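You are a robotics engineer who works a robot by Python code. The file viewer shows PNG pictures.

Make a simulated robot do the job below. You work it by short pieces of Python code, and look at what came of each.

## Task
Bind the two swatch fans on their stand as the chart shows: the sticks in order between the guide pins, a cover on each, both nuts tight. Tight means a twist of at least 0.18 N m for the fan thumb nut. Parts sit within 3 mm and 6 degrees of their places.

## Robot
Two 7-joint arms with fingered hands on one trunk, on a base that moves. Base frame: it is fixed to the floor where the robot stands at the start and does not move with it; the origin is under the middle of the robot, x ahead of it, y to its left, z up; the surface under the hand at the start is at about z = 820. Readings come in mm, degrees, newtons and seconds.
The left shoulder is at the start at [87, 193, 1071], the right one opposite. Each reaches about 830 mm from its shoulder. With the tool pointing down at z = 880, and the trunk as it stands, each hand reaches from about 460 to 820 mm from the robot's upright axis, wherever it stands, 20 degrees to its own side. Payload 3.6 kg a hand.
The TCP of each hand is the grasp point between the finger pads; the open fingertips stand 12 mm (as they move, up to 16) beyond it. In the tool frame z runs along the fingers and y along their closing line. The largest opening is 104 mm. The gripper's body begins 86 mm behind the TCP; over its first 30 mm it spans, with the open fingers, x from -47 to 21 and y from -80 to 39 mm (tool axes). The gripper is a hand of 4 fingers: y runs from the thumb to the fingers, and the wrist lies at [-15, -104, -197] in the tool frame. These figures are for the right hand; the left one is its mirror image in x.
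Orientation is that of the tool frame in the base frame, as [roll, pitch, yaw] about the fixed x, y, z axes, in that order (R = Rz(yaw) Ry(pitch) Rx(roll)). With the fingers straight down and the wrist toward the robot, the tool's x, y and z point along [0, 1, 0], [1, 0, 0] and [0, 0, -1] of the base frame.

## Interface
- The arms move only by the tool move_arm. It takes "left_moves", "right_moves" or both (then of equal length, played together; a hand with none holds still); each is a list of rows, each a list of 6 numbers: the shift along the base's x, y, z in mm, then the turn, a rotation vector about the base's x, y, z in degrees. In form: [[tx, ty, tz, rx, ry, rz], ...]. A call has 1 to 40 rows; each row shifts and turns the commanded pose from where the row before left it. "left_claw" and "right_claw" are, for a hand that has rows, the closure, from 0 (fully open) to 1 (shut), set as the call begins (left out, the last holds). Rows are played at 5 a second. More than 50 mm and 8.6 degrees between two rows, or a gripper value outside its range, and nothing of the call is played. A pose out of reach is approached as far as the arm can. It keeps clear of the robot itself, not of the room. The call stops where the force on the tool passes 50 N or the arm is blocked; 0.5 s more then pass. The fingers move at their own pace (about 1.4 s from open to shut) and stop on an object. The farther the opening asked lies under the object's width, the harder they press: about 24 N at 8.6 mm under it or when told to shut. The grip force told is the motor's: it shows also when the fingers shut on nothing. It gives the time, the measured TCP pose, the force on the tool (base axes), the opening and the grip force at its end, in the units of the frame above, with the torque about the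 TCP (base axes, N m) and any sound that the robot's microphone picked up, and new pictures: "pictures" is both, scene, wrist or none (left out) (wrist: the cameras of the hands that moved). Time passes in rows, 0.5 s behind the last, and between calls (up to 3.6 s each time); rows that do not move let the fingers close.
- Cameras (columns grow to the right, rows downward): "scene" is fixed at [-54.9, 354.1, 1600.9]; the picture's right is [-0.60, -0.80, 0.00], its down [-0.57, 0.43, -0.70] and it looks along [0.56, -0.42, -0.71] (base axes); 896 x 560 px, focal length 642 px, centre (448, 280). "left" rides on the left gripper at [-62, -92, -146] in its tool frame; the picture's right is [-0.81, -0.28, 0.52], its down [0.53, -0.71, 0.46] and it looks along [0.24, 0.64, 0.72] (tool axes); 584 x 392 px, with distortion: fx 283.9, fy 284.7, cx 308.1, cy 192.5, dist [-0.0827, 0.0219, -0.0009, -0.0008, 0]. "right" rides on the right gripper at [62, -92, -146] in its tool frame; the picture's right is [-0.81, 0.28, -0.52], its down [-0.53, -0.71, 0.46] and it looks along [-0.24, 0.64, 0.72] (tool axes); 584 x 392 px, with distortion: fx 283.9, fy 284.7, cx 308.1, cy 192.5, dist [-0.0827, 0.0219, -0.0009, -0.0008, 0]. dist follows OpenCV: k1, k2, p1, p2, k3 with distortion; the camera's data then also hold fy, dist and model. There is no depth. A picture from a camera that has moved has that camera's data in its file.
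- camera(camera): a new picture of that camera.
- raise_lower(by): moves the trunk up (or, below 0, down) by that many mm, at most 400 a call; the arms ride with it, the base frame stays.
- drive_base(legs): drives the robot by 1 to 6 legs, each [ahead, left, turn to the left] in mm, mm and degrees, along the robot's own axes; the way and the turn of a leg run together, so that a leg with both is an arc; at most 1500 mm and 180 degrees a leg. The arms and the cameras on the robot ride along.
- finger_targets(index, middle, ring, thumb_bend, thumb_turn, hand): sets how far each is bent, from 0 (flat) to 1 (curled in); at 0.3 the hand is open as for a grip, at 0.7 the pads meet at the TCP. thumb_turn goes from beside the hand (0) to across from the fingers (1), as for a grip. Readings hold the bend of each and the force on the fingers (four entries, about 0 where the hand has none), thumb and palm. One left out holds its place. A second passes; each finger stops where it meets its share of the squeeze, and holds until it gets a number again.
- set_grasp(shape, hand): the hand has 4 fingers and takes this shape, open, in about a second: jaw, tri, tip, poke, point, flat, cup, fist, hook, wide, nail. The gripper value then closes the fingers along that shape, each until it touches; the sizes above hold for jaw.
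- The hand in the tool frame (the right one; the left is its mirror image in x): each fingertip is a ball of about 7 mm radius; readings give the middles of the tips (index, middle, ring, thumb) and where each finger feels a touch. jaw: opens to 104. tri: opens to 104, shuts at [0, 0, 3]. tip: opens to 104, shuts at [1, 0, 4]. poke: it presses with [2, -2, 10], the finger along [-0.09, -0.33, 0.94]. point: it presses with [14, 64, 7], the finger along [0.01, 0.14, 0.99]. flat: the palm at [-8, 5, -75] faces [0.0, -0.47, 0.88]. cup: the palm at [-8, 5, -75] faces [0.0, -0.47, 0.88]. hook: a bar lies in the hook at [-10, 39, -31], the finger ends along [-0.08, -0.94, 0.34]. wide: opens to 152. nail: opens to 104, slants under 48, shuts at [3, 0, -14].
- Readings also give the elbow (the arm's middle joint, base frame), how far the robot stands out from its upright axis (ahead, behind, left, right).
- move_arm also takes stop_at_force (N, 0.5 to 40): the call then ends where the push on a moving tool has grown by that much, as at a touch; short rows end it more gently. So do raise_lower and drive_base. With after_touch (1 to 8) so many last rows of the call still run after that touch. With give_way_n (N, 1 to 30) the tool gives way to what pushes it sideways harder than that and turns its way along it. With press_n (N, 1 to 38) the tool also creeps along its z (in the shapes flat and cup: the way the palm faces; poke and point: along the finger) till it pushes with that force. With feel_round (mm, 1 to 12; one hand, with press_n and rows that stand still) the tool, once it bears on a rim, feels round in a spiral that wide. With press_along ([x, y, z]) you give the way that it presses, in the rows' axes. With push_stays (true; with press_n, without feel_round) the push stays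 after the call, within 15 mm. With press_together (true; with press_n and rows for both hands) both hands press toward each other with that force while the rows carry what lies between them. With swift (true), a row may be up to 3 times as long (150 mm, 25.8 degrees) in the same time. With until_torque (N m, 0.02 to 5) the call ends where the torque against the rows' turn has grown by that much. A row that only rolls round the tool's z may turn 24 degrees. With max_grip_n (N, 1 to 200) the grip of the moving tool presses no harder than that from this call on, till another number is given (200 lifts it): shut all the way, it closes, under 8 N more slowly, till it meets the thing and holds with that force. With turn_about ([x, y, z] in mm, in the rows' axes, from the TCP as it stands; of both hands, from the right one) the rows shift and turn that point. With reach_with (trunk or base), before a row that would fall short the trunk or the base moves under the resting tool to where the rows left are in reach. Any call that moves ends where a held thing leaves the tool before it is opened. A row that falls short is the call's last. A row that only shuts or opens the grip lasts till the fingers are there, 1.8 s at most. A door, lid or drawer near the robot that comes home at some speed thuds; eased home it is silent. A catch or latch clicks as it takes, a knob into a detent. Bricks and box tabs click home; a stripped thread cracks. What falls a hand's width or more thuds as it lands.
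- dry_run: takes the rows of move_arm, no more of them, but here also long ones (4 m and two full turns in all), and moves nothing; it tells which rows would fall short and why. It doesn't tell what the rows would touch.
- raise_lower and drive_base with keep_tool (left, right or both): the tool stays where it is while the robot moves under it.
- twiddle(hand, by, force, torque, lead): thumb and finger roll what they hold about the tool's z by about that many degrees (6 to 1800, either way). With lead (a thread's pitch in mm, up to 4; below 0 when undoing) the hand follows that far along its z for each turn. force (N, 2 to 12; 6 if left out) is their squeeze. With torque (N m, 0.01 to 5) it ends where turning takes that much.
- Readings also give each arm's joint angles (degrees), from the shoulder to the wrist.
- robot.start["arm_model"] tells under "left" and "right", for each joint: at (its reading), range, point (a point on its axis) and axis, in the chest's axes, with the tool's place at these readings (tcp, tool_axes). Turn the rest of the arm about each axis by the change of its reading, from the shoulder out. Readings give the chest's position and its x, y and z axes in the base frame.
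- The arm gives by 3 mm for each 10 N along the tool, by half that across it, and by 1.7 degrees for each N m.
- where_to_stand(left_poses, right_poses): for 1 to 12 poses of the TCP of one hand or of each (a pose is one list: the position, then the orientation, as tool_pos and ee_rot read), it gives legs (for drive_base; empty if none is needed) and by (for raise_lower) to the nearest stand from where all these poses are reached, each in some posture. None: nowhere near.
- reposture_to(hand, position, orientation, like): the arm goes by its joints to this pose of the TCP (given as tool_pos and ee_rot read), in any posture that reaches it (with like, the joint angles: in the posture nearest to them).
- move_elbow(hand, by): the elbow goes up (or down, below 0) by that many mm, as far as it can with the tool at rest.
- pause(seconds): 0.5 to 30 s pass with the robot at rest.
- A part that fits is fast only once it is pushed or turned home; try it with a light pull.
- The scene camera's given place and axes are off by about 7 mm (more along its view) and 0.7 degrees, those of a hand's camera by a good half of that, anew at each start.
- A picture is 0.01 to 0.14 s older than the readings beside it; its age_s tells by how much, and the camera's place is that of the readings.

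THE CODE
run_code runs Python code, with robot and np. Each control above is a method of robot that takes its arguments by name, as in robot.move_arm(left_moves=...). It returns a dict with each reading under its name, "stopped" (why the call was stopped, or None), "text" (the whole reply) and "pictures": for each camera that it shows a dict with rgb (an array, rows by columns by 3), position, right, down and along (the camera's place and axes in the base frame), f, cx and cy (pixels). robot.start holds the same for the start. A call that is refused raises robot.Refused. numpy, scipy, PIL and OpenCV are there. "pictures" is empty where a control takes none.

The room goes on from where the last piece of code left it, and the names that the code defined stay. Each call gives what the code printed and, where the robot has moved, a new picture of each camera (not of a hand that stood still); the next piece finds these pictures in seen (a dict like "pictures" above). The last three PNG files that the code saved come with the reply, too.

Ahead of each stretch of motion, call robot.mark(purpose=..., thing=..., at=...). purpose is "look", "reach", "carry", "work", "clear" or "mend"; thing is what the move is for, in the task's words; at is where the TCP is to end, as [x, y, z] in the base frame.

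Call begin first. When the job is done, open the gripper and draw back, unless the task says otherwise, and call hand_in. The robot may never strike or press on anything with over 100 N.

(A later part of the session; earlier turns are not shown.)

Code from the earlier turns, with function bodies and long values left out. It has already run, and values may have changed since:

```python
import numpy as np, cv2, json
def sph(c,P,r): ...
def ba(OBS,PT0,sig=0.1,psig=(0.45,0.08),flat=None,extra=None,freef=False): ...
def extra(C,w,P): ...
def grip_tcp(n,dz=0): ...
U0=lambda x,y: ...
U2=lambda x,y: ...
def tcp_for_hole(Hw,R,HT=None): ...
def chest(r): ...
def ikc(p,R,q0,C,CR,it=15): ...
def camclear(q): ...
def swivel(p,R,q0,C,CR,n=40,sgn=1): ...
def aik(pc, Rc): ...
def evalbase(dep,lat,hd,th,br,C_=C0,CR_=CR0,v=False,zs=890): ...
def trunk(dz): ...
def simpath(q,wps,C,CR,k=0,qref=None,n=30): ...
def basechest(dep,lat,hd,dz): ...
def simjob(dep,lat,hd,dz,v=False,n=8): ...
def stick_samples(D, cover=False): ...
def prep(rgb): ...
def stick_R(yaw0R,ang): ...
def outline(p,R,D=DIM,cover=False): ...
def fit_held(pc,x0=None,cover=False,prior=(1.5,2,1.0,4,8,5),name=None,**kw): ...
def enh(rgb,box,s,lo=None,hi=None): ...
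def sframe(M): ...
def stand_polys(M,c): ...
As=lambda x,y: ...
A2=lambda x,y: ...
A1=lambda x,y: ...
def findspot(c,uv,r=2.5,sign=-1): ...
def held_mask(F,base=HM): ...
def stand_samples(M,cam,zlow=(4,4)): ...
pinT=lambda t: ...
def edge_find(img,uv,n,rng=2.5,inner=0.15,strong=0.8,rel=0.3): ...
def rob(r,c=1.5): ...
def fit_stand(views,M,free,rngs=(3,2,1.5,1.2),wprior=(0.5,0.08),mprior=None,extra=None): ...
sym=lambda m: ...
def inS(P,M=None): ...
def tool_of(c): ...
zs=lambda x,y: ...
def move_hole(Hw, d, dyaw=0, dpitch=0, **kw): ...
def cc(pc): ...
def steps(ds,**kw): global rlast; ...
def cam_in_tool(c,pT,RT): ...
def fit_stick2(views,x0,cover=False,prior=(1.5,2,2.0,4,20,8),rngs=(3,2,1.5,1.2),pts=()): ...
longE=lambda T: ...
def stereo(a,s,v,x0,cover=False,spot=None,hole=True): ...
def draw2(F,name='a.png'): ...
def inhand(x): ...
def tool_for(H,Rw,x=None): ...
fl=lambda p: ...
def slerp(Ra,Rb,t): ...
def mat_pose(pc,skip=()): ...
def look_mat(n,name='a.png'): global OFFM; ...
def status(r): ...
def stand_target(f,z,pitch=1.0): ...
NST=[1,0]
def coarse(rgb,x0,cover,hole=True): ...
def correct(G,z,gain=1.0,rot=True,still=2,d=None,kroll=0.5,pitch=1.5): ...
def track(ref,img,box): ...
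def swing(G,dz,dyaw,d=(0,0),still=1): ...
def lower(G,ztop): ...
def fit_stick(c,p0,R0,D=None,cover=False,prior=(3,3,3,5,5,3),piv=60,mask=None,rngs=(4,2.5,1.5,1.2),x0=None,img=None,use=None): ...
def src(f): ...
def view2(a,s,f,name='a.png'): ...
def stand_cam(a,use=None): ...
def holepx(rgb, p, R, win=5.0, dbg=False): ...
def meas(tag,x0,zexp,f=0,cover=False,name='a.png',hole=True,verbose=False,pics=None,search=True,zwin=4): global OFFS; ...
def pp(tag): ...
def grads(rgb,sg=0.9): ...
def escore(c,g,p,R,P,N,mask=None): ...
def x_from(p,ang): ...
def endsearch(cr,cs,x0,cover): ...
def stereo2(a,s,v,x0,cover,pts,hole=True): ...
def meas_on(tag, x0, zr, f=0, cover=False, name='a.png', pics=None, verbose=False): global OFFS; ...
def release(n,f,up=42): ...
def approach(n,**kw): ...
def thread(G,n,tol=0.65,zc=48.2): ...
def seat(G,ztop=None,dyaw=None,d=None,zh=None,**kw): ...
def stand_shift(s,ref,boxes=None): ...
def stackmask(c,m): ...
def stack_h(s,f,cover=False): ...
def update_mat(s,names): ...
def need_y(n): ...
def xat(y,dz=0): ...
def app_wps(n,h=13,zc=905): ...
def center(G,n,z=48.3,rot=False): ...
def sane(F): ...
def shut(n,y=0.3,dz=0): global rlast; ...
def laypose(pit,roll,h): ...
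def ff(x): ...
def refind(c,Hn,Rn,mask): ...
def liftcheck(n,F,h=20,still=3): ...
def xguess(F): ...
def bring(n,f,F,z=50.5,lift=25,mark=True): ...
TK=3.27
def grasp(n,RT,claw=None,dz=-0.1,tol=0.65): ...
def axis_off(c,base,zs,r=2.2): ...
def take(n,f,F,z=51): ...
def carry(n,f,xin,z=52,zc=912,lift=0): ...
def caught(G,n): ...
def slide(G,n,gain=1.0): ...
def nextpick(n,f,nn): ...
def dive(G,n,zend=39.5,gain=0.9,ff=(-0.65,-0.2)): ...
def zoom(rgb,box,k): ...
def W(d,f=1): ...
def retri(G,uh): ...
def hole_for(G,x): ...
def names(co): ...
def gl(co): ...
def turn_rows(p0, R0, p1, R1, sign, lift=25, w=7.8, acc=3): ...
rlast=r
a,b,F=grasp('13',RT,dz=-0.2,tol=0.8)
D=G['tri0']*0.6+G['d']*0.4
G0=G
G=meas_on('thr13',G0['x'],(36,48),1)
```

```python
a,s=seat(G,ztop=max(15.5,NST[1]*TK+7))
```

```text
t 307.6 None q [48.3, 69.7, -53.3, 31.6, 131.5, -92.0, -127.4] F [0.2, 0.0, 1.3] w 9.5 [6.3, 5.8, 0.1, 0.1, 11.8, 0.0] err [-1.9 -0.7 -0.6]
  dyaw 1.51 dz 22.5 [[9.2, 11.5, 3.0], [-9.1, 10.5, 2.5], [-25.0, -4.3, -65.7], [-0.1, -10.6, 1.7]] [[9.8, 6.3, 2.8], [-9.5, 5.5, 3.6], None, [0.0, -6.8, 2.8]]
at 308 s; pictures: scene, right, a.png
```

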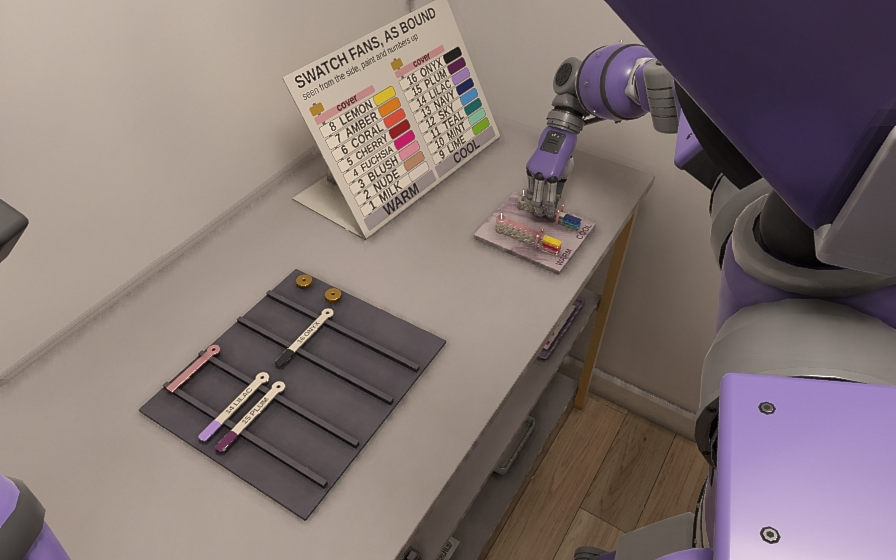

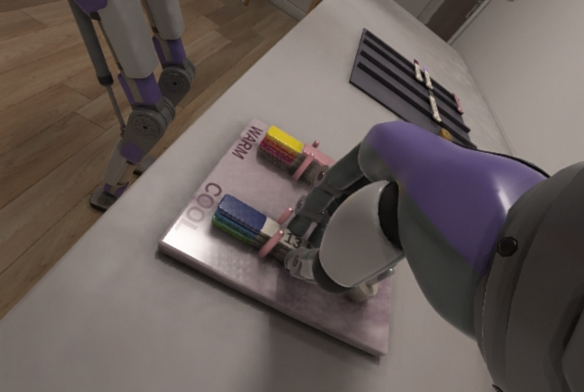

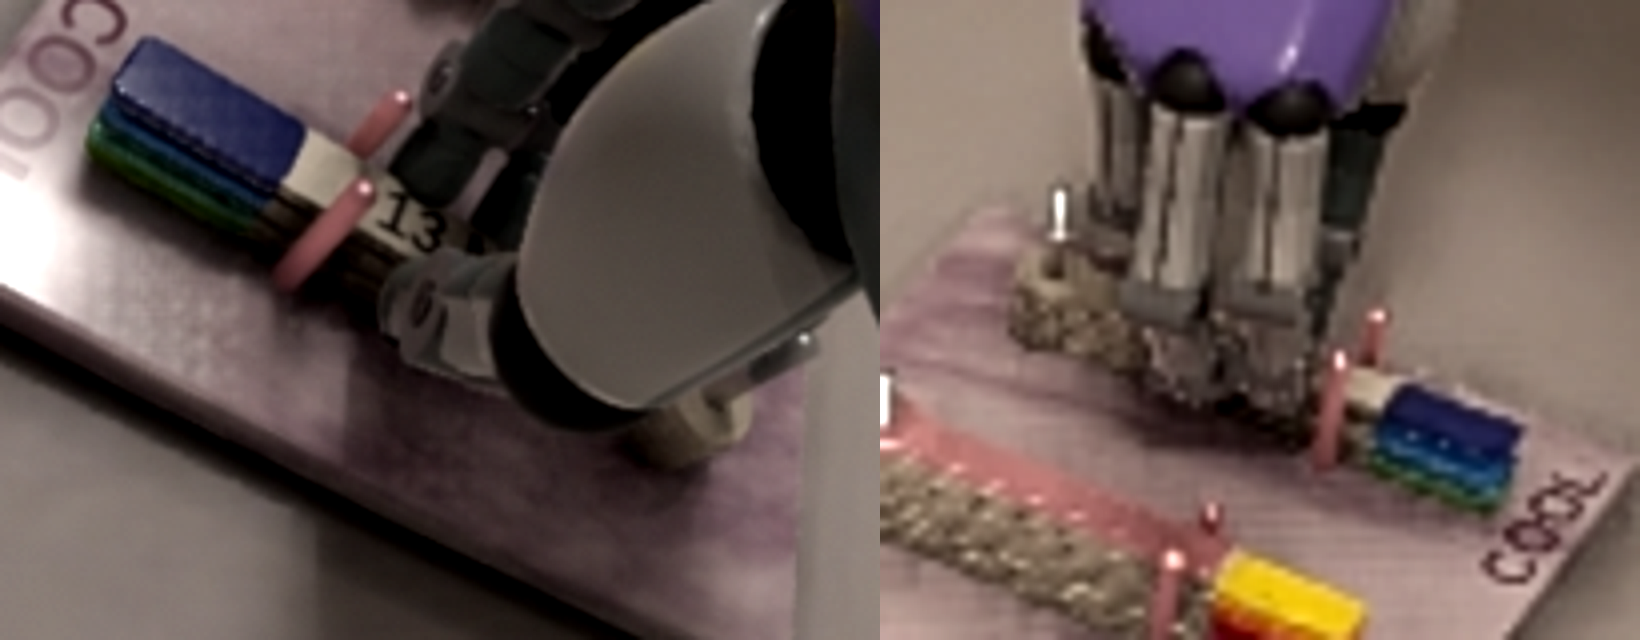

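```python
OFFM=np.array([-1.5,0.0,0.8]); F,RT=nextpick('13',1,'14')
```

```text
t 309.7 None q [49.0, 78.7, -57.6, 44.4, 137.5, -89.6, -121.9] F [0.1, 0.3, -0.5] w 15.3 [0.1, 0.0, 0.0, 0.0, 0.1, 0.1] err [-1.3  0.5  0.1]
stack (array([ -0.84, -79.07,  16.76]), array([-100.78,  -80.3 ,   13.5 ]))
14 shift [0.1 0.  0. ] yaw 0.1 along m1 596.2
15 shift [ 0.2 -1.8  0. ] yaw -0.0 along m1 566.1
t 313.7 None q [66.4, 9.5, -61.3, 67.5, 10.6, -69.4, 68.0] F [-0.2, 0.2, 0.6] w 16.0 [0.0, 0.1, 0.1, 0.1, 0.0, 0.0] err [-1.6  0.8 -1.1]
look 14 w [0. 0. 0. 0. 0. 0.] [] stick [1.25 1.56 0.01 0.09 0.01 0.  ] rms 0.23 off [-1.66  0.15 -0.45]
at 314 s; pictures: scene, right, c.png, a.png
```

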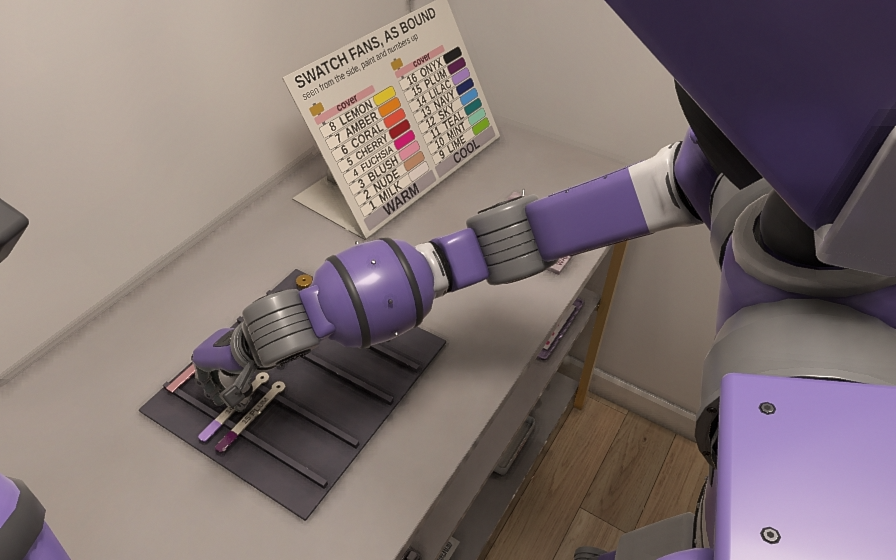

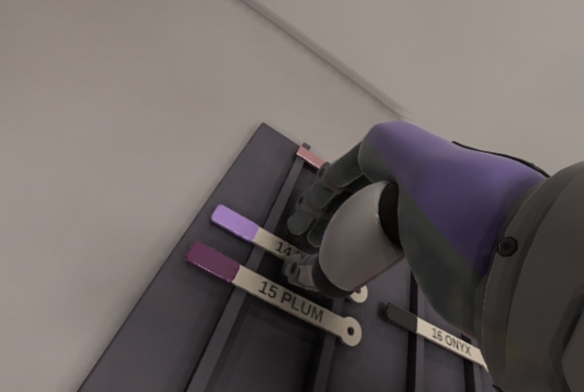

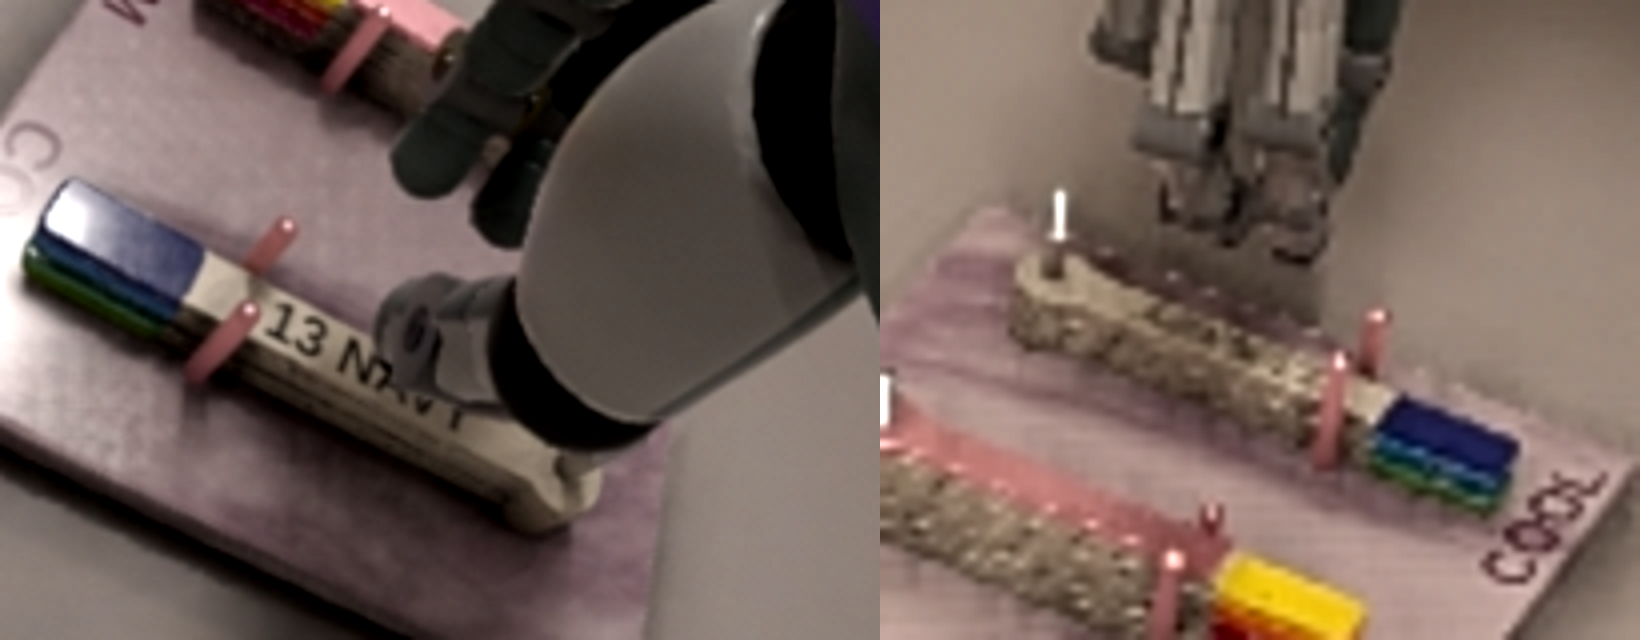

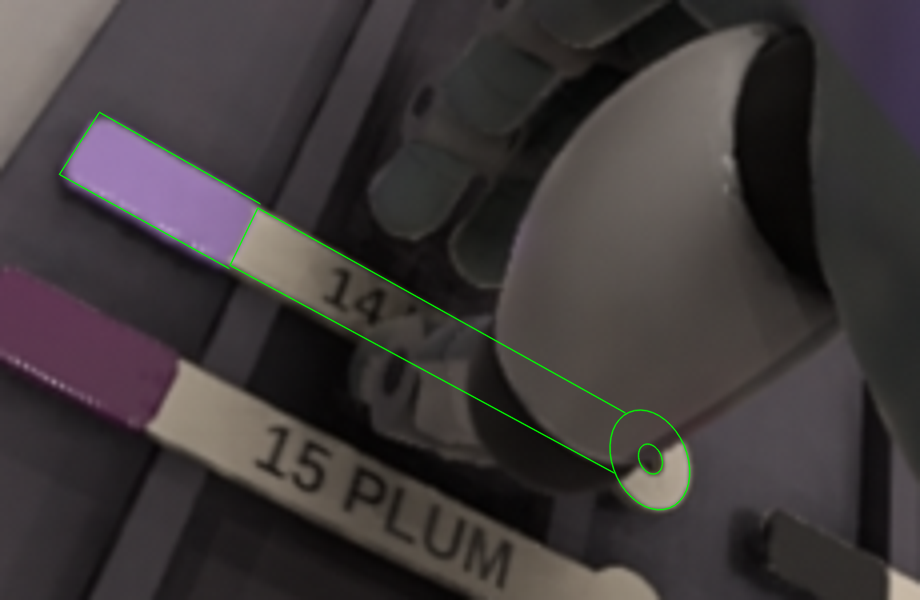

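```python
a,b,F=grasp('14',RT,dz=-0.2,tol=0.8)
if sane(F): G=take('14',1,F,z=50.5)
```

```text
t 314.7 None q [65.6, 8.9, -61.5, 66.0, 9.8, -67.9, 68.5] F [0.4, -0.8, 0.1] w 16.0 [0.1, 0.1, 0.1, 0.1, 0.0, 0.1] err [-0.3 -0.4 -0.2]
need 0.3 None
  depth [-0.  -0.7 -0.8  0.2 -0.1  2.6] 0.2 by pose -1.3 []
t 315.8 None q [65.6, 8.9, -61.5, 66.0, 9.8, -67.9, 68.5] F [-0.1, -0.2, 0.2] w 10.3 [8.1, 7.4, 0.0, 0.0, 15.4, 0.0] err [-0.4 -0.5 -0.2]
[[8.8, 10.9, 3.3], [-8.1, 11.0, 2.6], [-24.8, -6.9, -61.5], [-0.3, -10.2, 1.8]] [[8.4, 6.3, 2.8], [-7.7, 6.7, 2.4], None, [0.2, -4.9, 1.4]] 16.3
at [-0.  -0.7 -0.8  0.2 -0.1  2.5] grip [-0.1 -1.3  0.1  0.5  0.6  2.7] [369.7 281.8]
t 317.1 None q [67.2, 10.4, -62.2, 69.9, 11.8, -71.2, 68.8] F [-0.2, -0.1, 0.3] w 10.4 [5.6, 5.5, 0.0, 0.0, 11.0, 0.0] err [-2.1 -0.5  0.6]
[[8.0, 11.1, 2.7], [-8.1, 11.0, 2.6], [-24.4, -5.4, -66.2], [0.7, -11.3, 1.9]] [[8.4, 6.4, 3.1], [-7.3, 6.6, 2.8], None, [0.0, -5.7, 1.2]]
lift [ 0.  -0.9 -0.  -0.1 -0.5  3.1] [368.3 283.5] 0.23
t 321.4 None q [49.2, 76.4, -57.9, 41.1, 136.8, -90.1, -123.7] F [0.8, -0.5, -0.7] w 10.2 [4.9, 4.8, 0.1, 0.0, 9.7, 0.0] err [-2.4 -2.5  1. ]
[[8.0, 11.1, 2.7], [-8.5, 10.6, 3.0], [-24.4, -5.4, -66.2], [0.7, -11.3, 1.9]] [[7.9, 5.9, 2.9], [-8.1, 5.3, 3.1], None, [-0.1, -6.2, 3.7]]
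hov14 hole [-0.39  0.18 48.23] ('tri', [-0.24, 0.51, 48.1], [0.02, 0.02], 0.66) pins [-0.5 50.6] ypr [ 0.5  1.8 -1.3] x [-1.2 -1.9 -2.5  0.4 -0.7  3.7] uh [367.6 283.2] w [-0.07 -0.2  -0.49  0.05 -0.14  0.12]
at 321 s; pictures: scene, right, b.png, c.png, a.png
```

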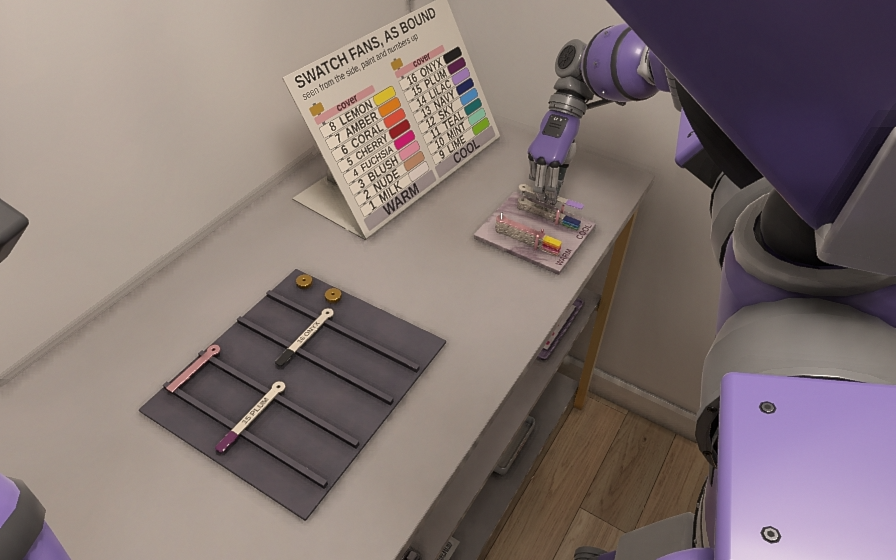

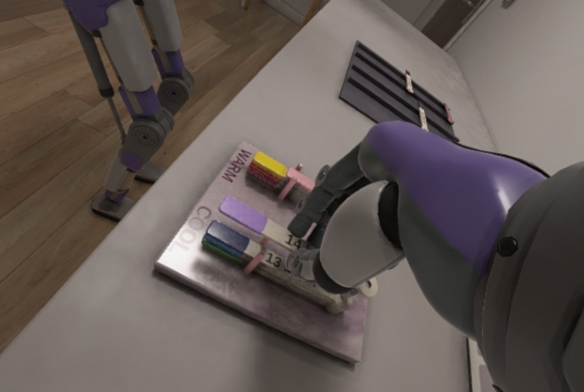

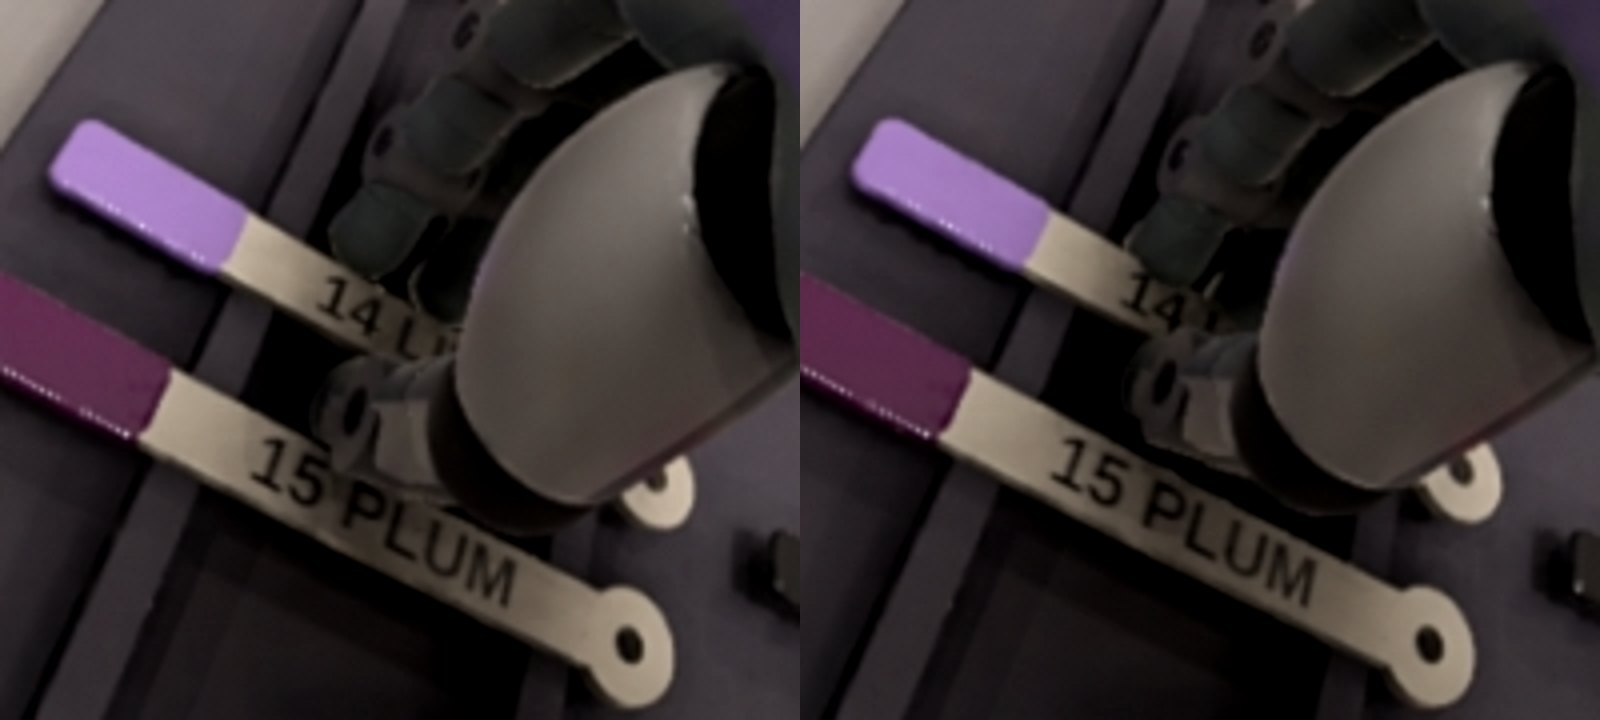

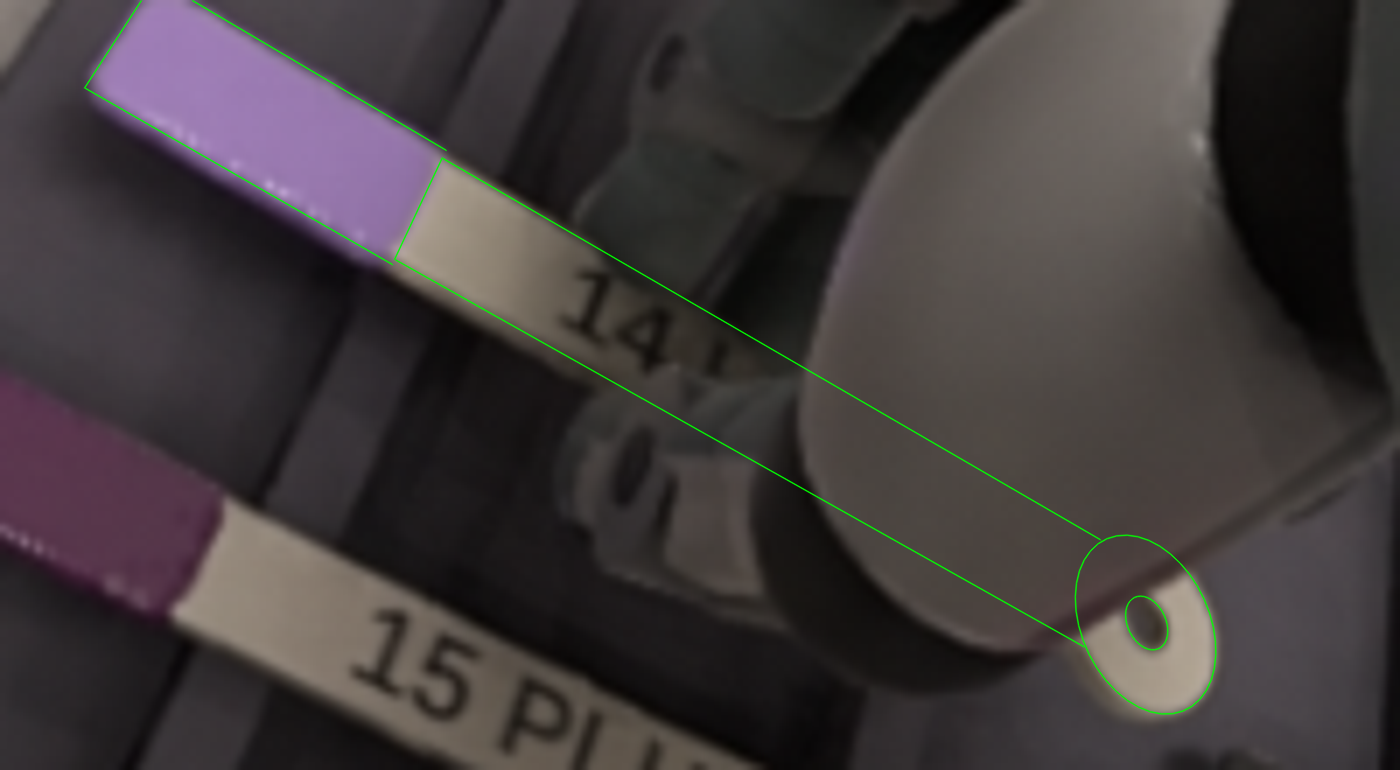

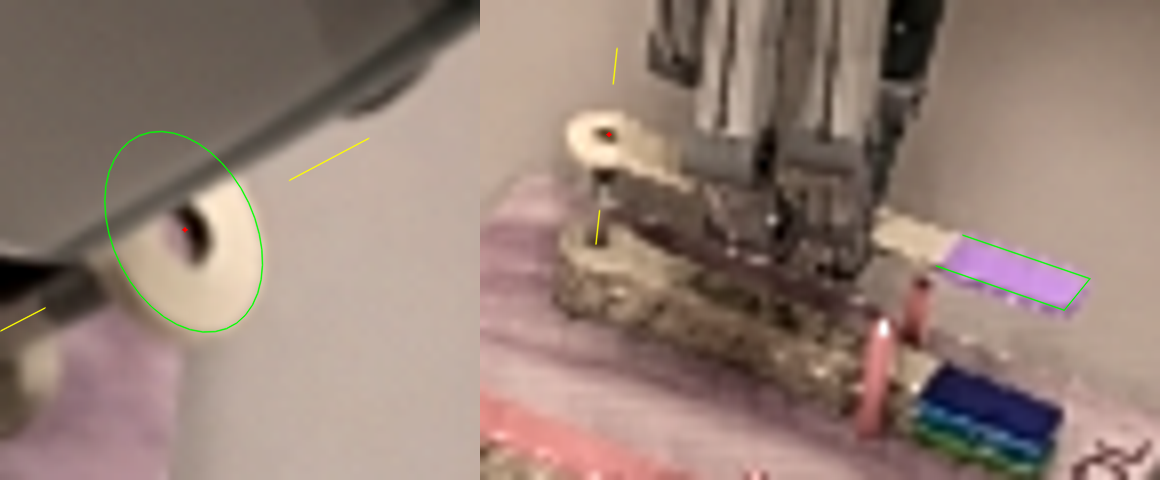

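```python
G0=G; G=dive(G,'14',zend=41,ff=(-0.3,0.35))
```

```text
t 322.7 None F [0.5, -0.5, 0.0] err [-0.4 -0.4  1.2] w 10.1 [5.0, 5.1, 0.0, 0.0, 10.2, 0.0]
thr14 z 43.5 hole [ 0.06 -1.59 45.31] pins [ 0.6 42.1] ypr [-1.6 -2.4  1. ] x [-0.3 -1.6 -3.6 -1.4  3.7  5.9] uh [369.1 283.9] w [-0.69 -0.73 -0.21 -0.07 -0.05  0.09]
  pitch change 4.5
at 323 s; pictures: scene, right, a.png
```

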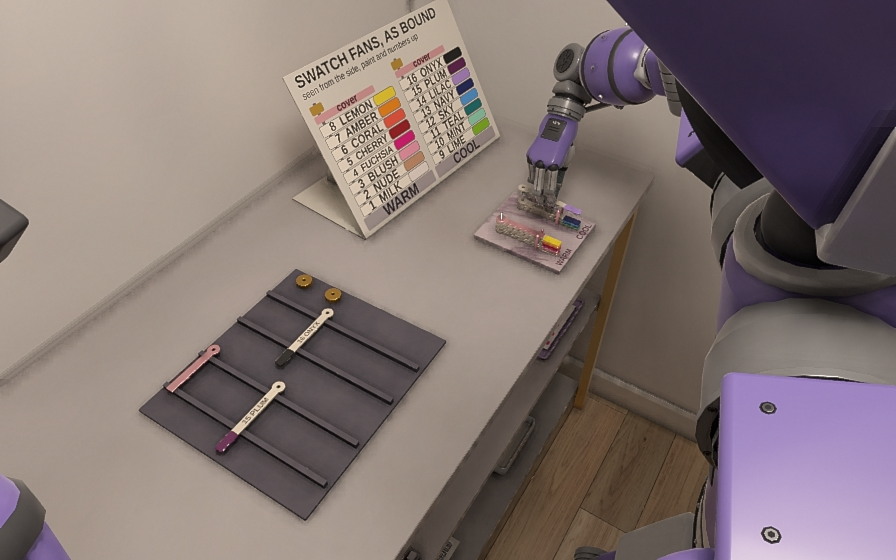

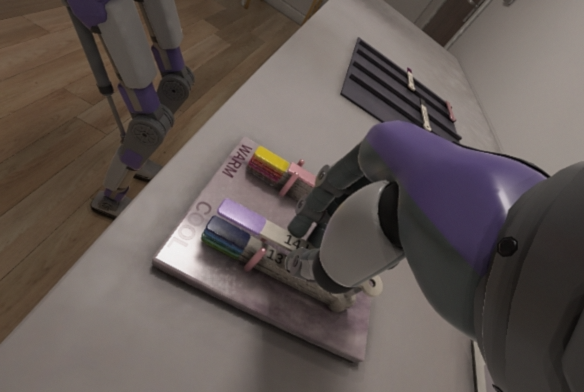

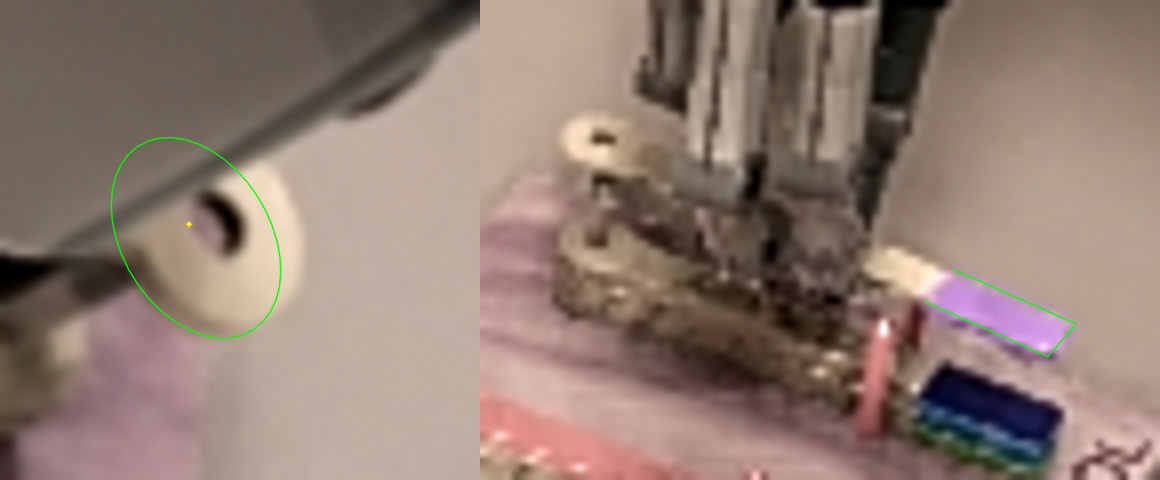

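```python
x_=G['x'].copy(); x_[4]+=2.5; G['x']=x_
G=caught(G,'14')
pA,RA=tool_of(G['v']['cf']); pB,RB=tool_of(G0['v']['cf'])
print('tool move',np.round(inS(pA)-inS(pB),2),'free',np.round(inS(pA+RA@G0['p'])-inS(pB+RB@G0['p'])+G0['tri0'],2))
print(rlast['right_fingertips'],rlast.get('right_touch'))
```

```text
cg14 hole [ 0.78 -0.21 46.65] ('tri', [0.98, -0.09, 46.44], [-0.02, -0.03], 0.75) pins [ 0.9 42. ] ypr [-0.8 -3.5 -0.3] x [-1.1 -2.  -3.  -0.6  4.7  4.6] uh [371.6 282.2] w [-0.77 -0.5  -0.58 -0.07 -0.07  0.12]
tool move [ 1.54  0.85 -6.61] free [ 1.28  1.39 41.38]
[[8.0, 11.1, 2.7], [-8.5, 10.6, 3.0], [-24.4, -5.4, -66.2], [0.7, -11.3, 1.9]] [[7.6, 5.7, 4.6], [-9.1, 6.1, 2.4], None, [0.8, -6.4, 3.4]]
at 323 s; pictures: a.png
```

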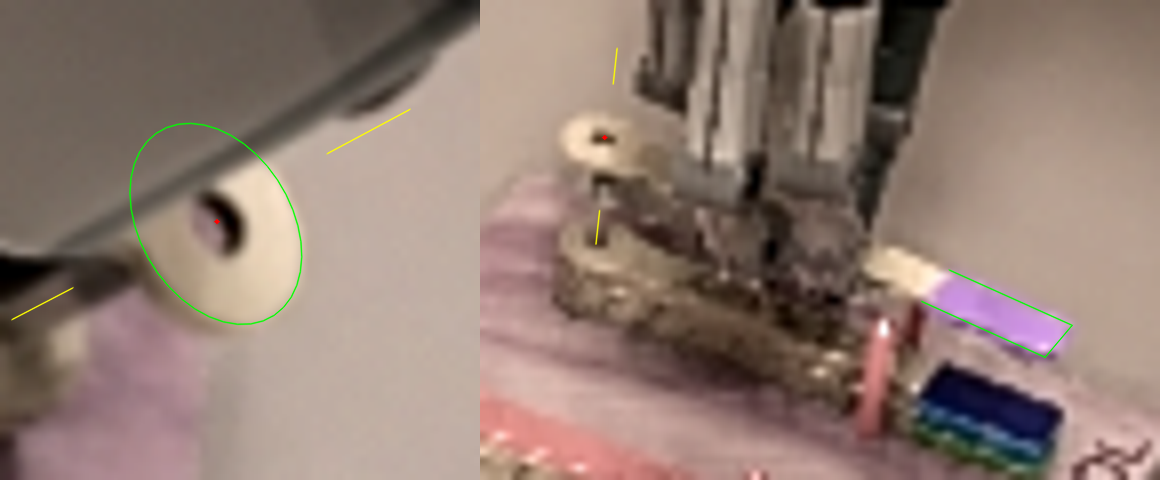

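```python
steps([[-0.65,-0.2,0.4],[-0.65,-0.2,0],[0,0,-0.6],[0,0,-0.6]])
x_=G['x'].copy(); x_[4]=G0['x'][4]+2
G=meas_on('thr14',x_,(35,48),1); print('pitch change',np.round(G['x'][4]-G0['x'][4],1))
```

```text
t 323.6 None F [0.2, 0.0, -0.1] err [ 0.8 -1.2  0.2] w 10.1 [5.2, 5.0, 0.1, 0.0, 10.0, 0.0]
thr14 z 40.5 hole [-0.05 -1.36 41.88] pins [-0.  42.4] ypr [-1.   0.4 -1.3] x [-1.1 -2.3 -3.1 -0.9  0.9  3.6] uh [368.2 283.9] w [-0.86 -0.8   0.59  0.01 -0.08  0.03]
pitch change 1.6
at 324 s; pictures: scene, a.png
```

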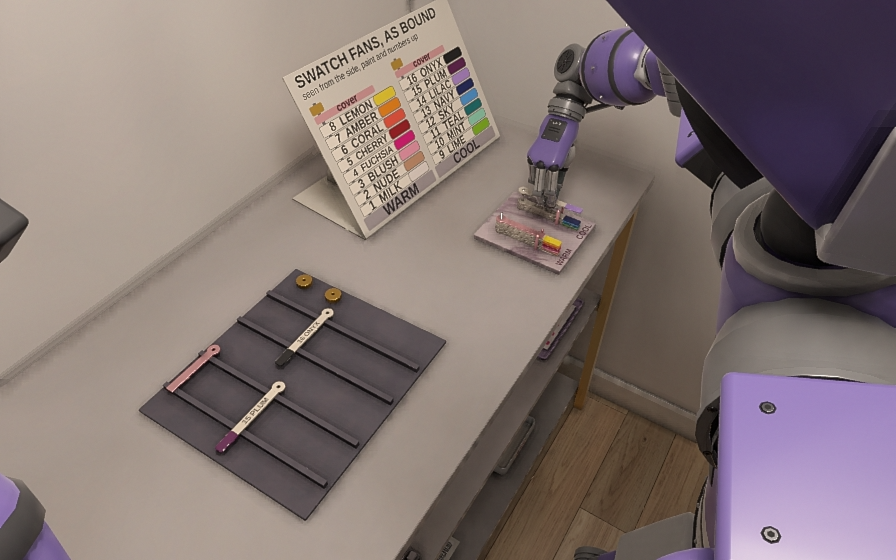

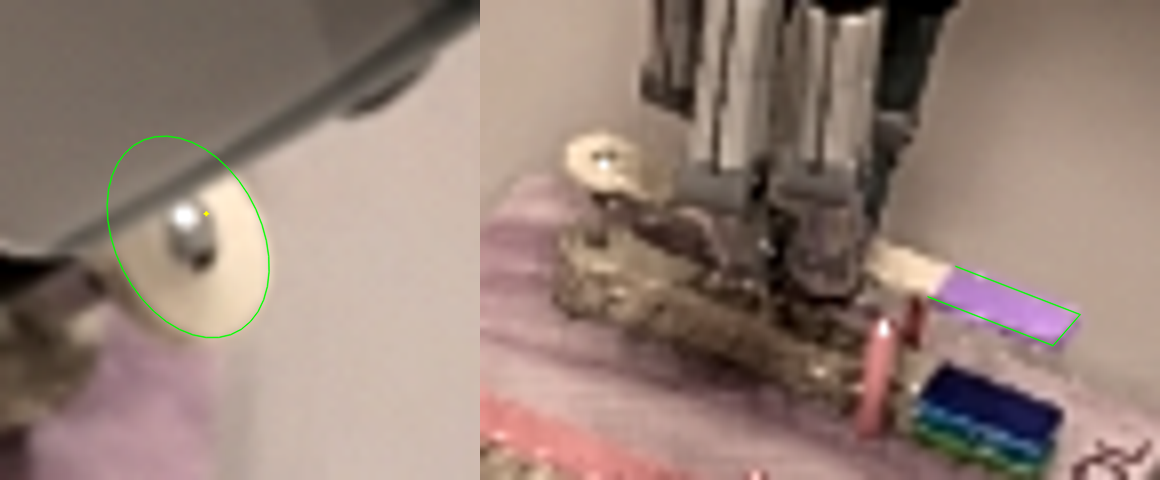

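```python
a,s=seat(G,ztop=NST[1]*TK+7)
```

```text
t 325.1 None q [50.1, 71.0, -57.8, 33.4, 134.1, -91.4, -127.3] F [-0.1, 0.3, 0.2] w 10.1 [5.0, 5.0, 0.1, 0.0, 10.0, 0.1] err [-0.1 -1.1  0.3]
  dyaw 0.36 dz 18.9 [[8.0, 11.1, 2.7], [-8.5, 10.6, 3.0], [-24.4, -5.4, -66.2], [0.7, -11.3, 1.9]] [[8.1, 6.0, 3.3], [-8.5, 5.9, 3.0], None, [0.1, -6.2, 3.0]]
at 325 s; pictures: scene, right, a.png
```

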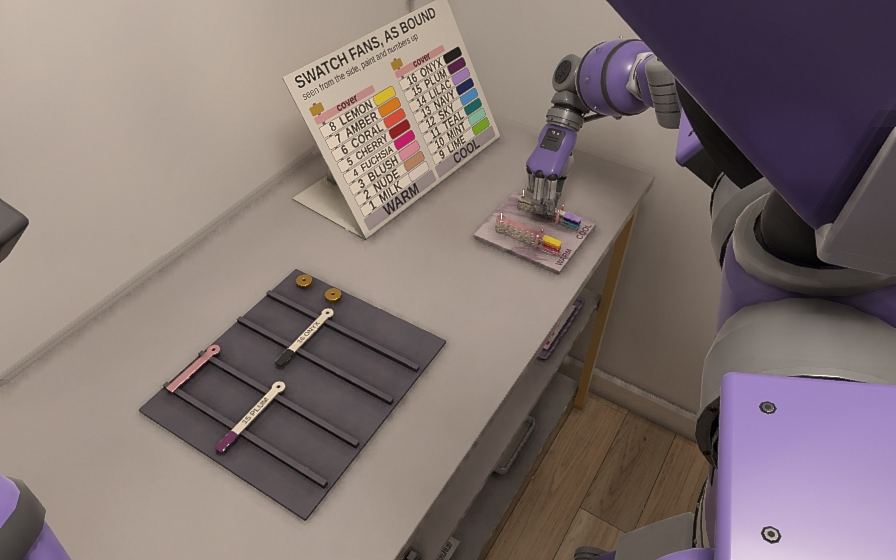

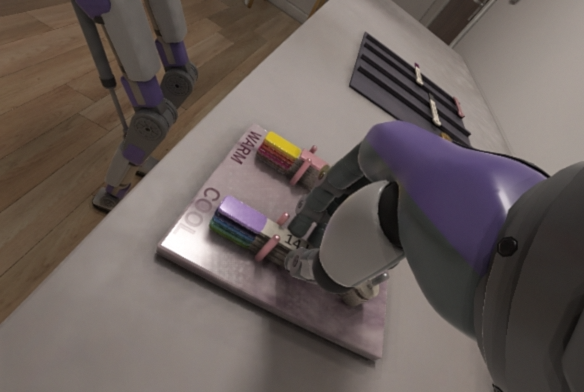

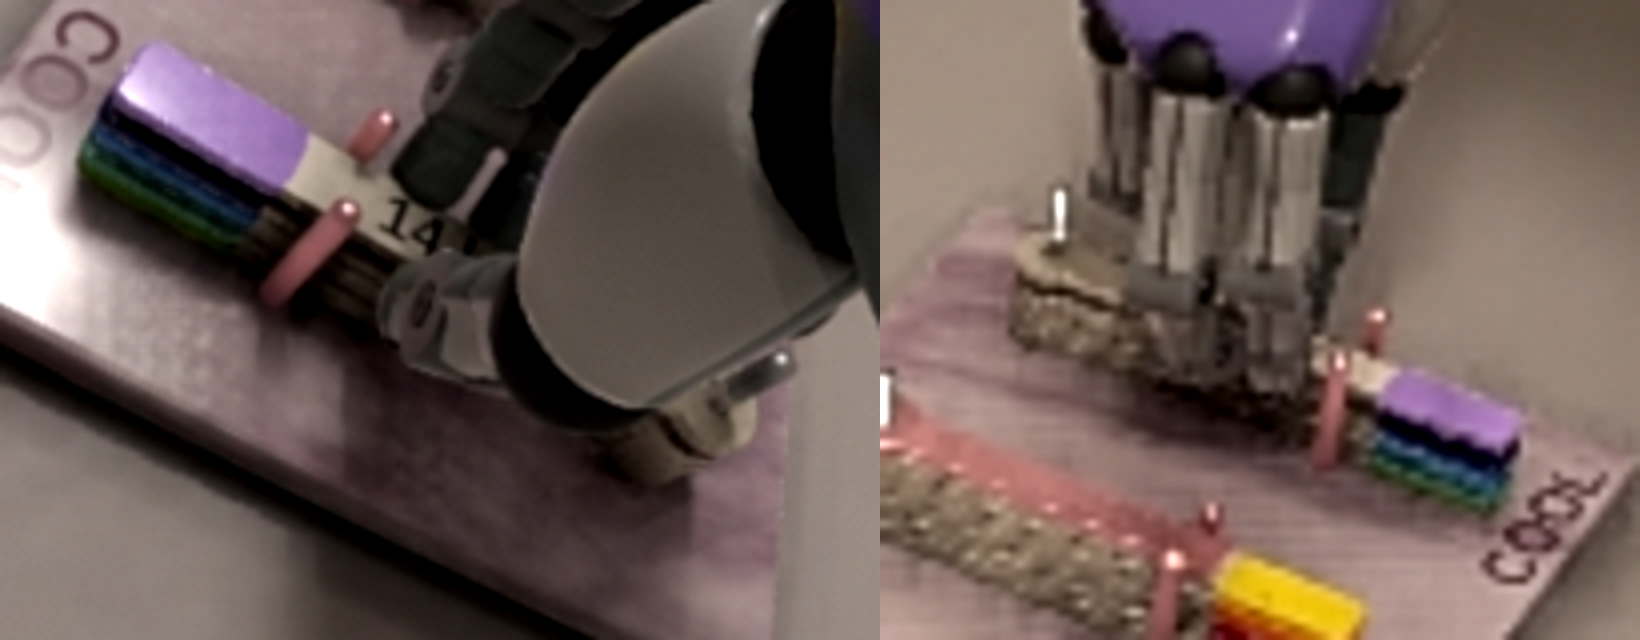

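```python
F,RT=nextpick('14',1,'15')
```

```text
t 327.2 None q [48.3, 78.6, -55.7, 44.4, 136.3, -90.4, -121.9] F [-0.5, 1.1, 0.3] w 15.1 [0.1, 0.1, 0.0, 0.1, 0.1, 0.1] err [-0.3 -0.4 -0.1]
stack (array([ -0.4 , -79.45,  19.71]), array([-100.37,  -79.3 ,   17.26]))
15 shift [0.  0.3 0. ] yaw 0.1 along m1 565.7
t 331.3 None q [63.3, 11.7, -61.7, 76.6, 8.6, -74.7, 70.7] F [0.7, -0.2, 0.4] w 14.6 [0.0, 0.0, 0.0, 0.0, 0.0, 0.0] err [ 0.2 -0.8 -0.7]
look 15 w [0. 0. 0. 0. 0. 0.] [] stick [ 0.06 -0.    0.01  0.19  0.02  0.  ] rms 0.2 off [-0.29 -0.63  0.66]
at 331 s; pictures: scene, right, c.png, a.png
```

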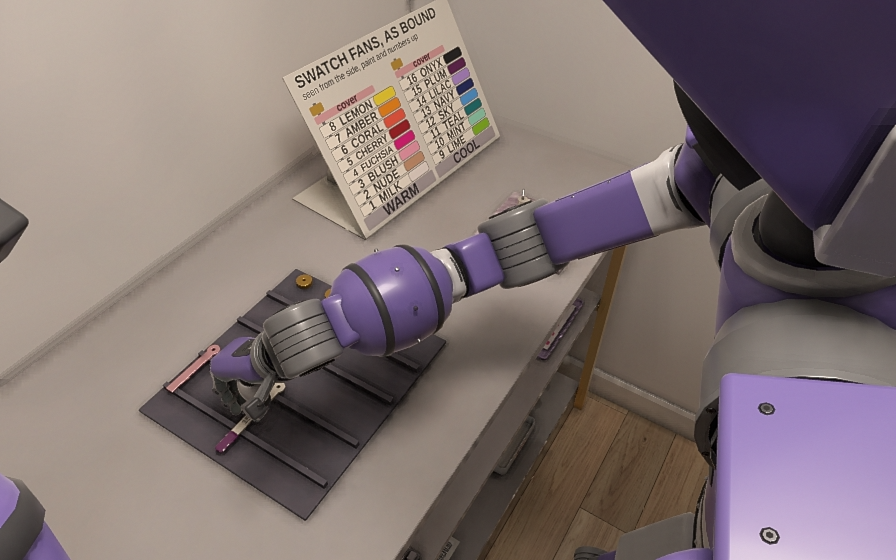

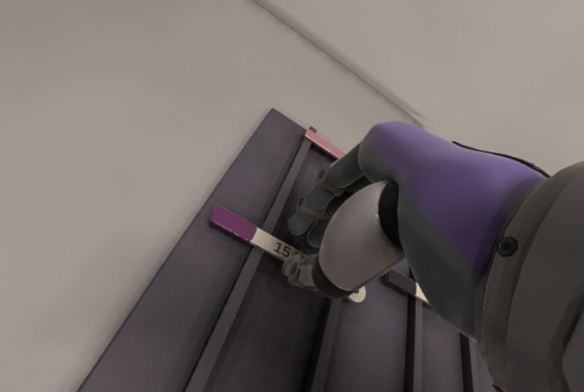

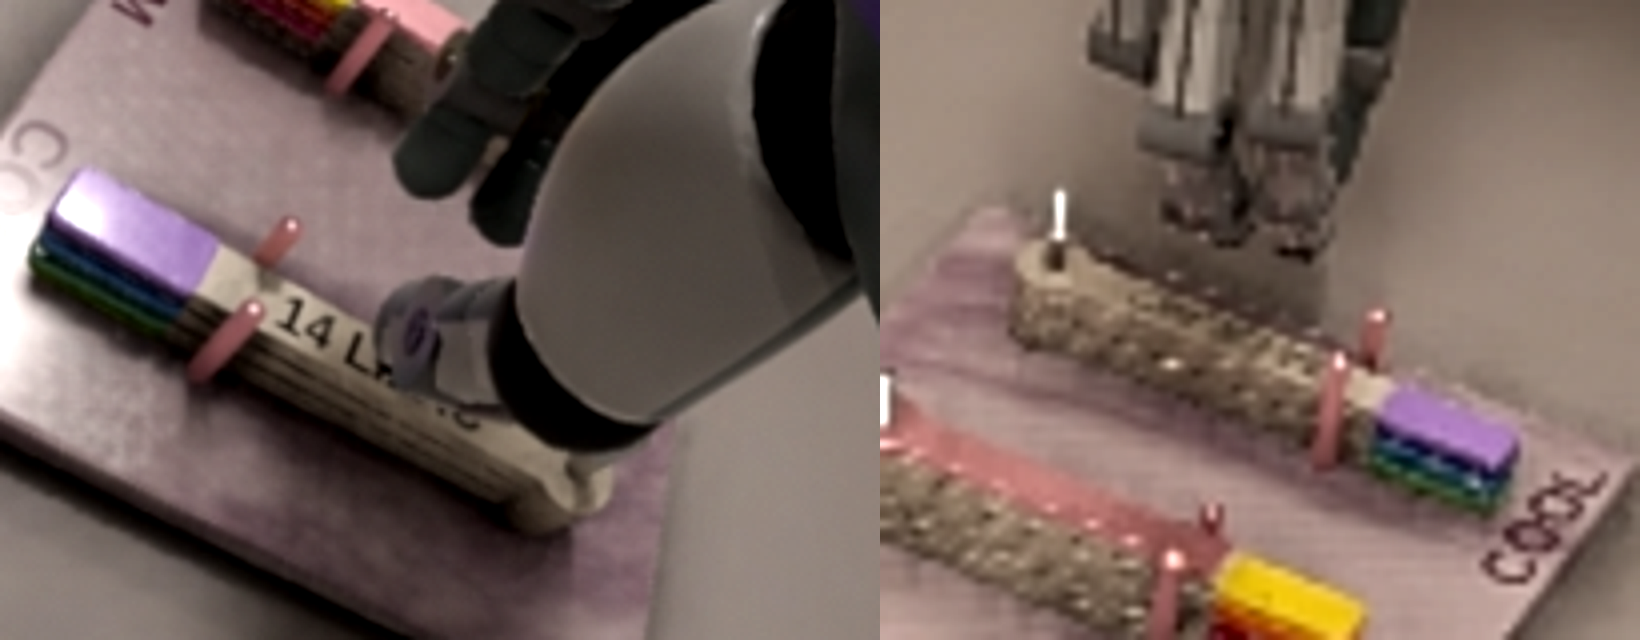

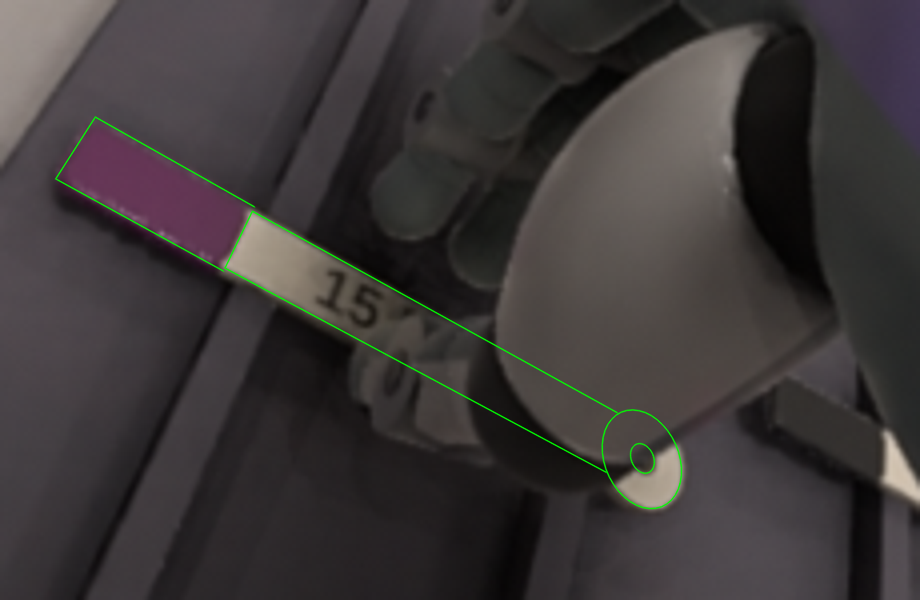

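```python
a,b,F=grasp('15',RT,dz=-0.2,tol=0.8)
if sane(F): G=take('15',1,F,z=51)
```

```text
t 332.3 None q [62.4, 11.1, -62.1, 74.5, 7.5, -72.7, 71.2] F [-0.3, 0.5, -0.9] w 14.6 [0.0, 0.0, 0.0, 0.0, 0.0, 0.1] err [-1.1 -1.7 -1.1]
need 0.3 None
  depth [ 0.4 -0.9 -0.2  0.   0.5  2. ] 0.14 by pose 0.1 []
t 333.4 None q [62.4, 11.1, -62.1, 74.5, 7.6, -72.7, 71.2] F [-1.0, -0.1, 0.3] w 7.9 [6.5, 6.2, 0.0, 0.0, 12.8, 0.0] err [-0.9 -1.7 -0.8]
[[8.5, 10.2, 4.2], [-9.4, 10.9, 3.9], [-24.8, -6.5, -60.4], [0.4, -11.0, 2.1]] [[8.9, 4.6, 4.1], [-9.7, 6.4, 2.6], None, [-0.2, -5.4, 4.0]] 11.6
at [ 0.4 -0.8 -0.   0.1  0.4  2. ] grip [ 0.4 -0.4  0.9  1.6 -0.5  3.1] [369.  281.2]
t 334.7 None q [63.3, 11.6, -61.1, 77.5, 8.5, -75.8, 70.2] F [0.7, 0.5, -0.2] w 8.7 [4.3, 4.3, 0.0, 0.0, 8.7, 0.1] err [-1.1  1.   0.2]
[[8.5, 10.2, 4.2], [-7.9, 11.2, 3.1], [-24.9, -4.7, -65.2], [0.3, -12.4, 1.6]] [[8.6, 5.4, 3.6], [-8.2, 5.8, 3.4], None, [-0.6, -6.6, 2.5]]
lift [ 0.3 -0.8 -0.1  1.   1.6  2. ] [370.1 281.2] 0.19
t 339.0 None q [47.4, 76.2, -53.8, 42.3, 133.6, -89.8, -120.5] F [-0.1, -0.7, -0.4] w 8.7 [3.8, 3.4, 0.0, 0.0, 7.6, 0.0] err [-1.1 -0.2 -0.4]
[[8.5, 10.2, 4.2], [-9.1, 11.1, 4.2], [-24.9, -4.7, -65.2], [0.3, -12.4, 1.6]] [[9.1, 4.8, 4.2], [-8.2, 6.2, 2.8], None, [0.2, -6.6, 3.1]]
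hov15 hole [-0.37  0.84 49.4 ] ('tri', [-0.2, 1.06, 49.36], [0.1, 0.11], 0.6) pins [ 0.1 50.9] ypr [0.5 1.1 3. ] x [ 0.1 -0.8 -1.   1.4  1.3  6.7] uh [369.3 281. ] w [-0.58 -0.35 -0.65 -0.11 -0.17  0.18]
at 339 s; pictures: scene, right, b.png, c.png, a.png
```

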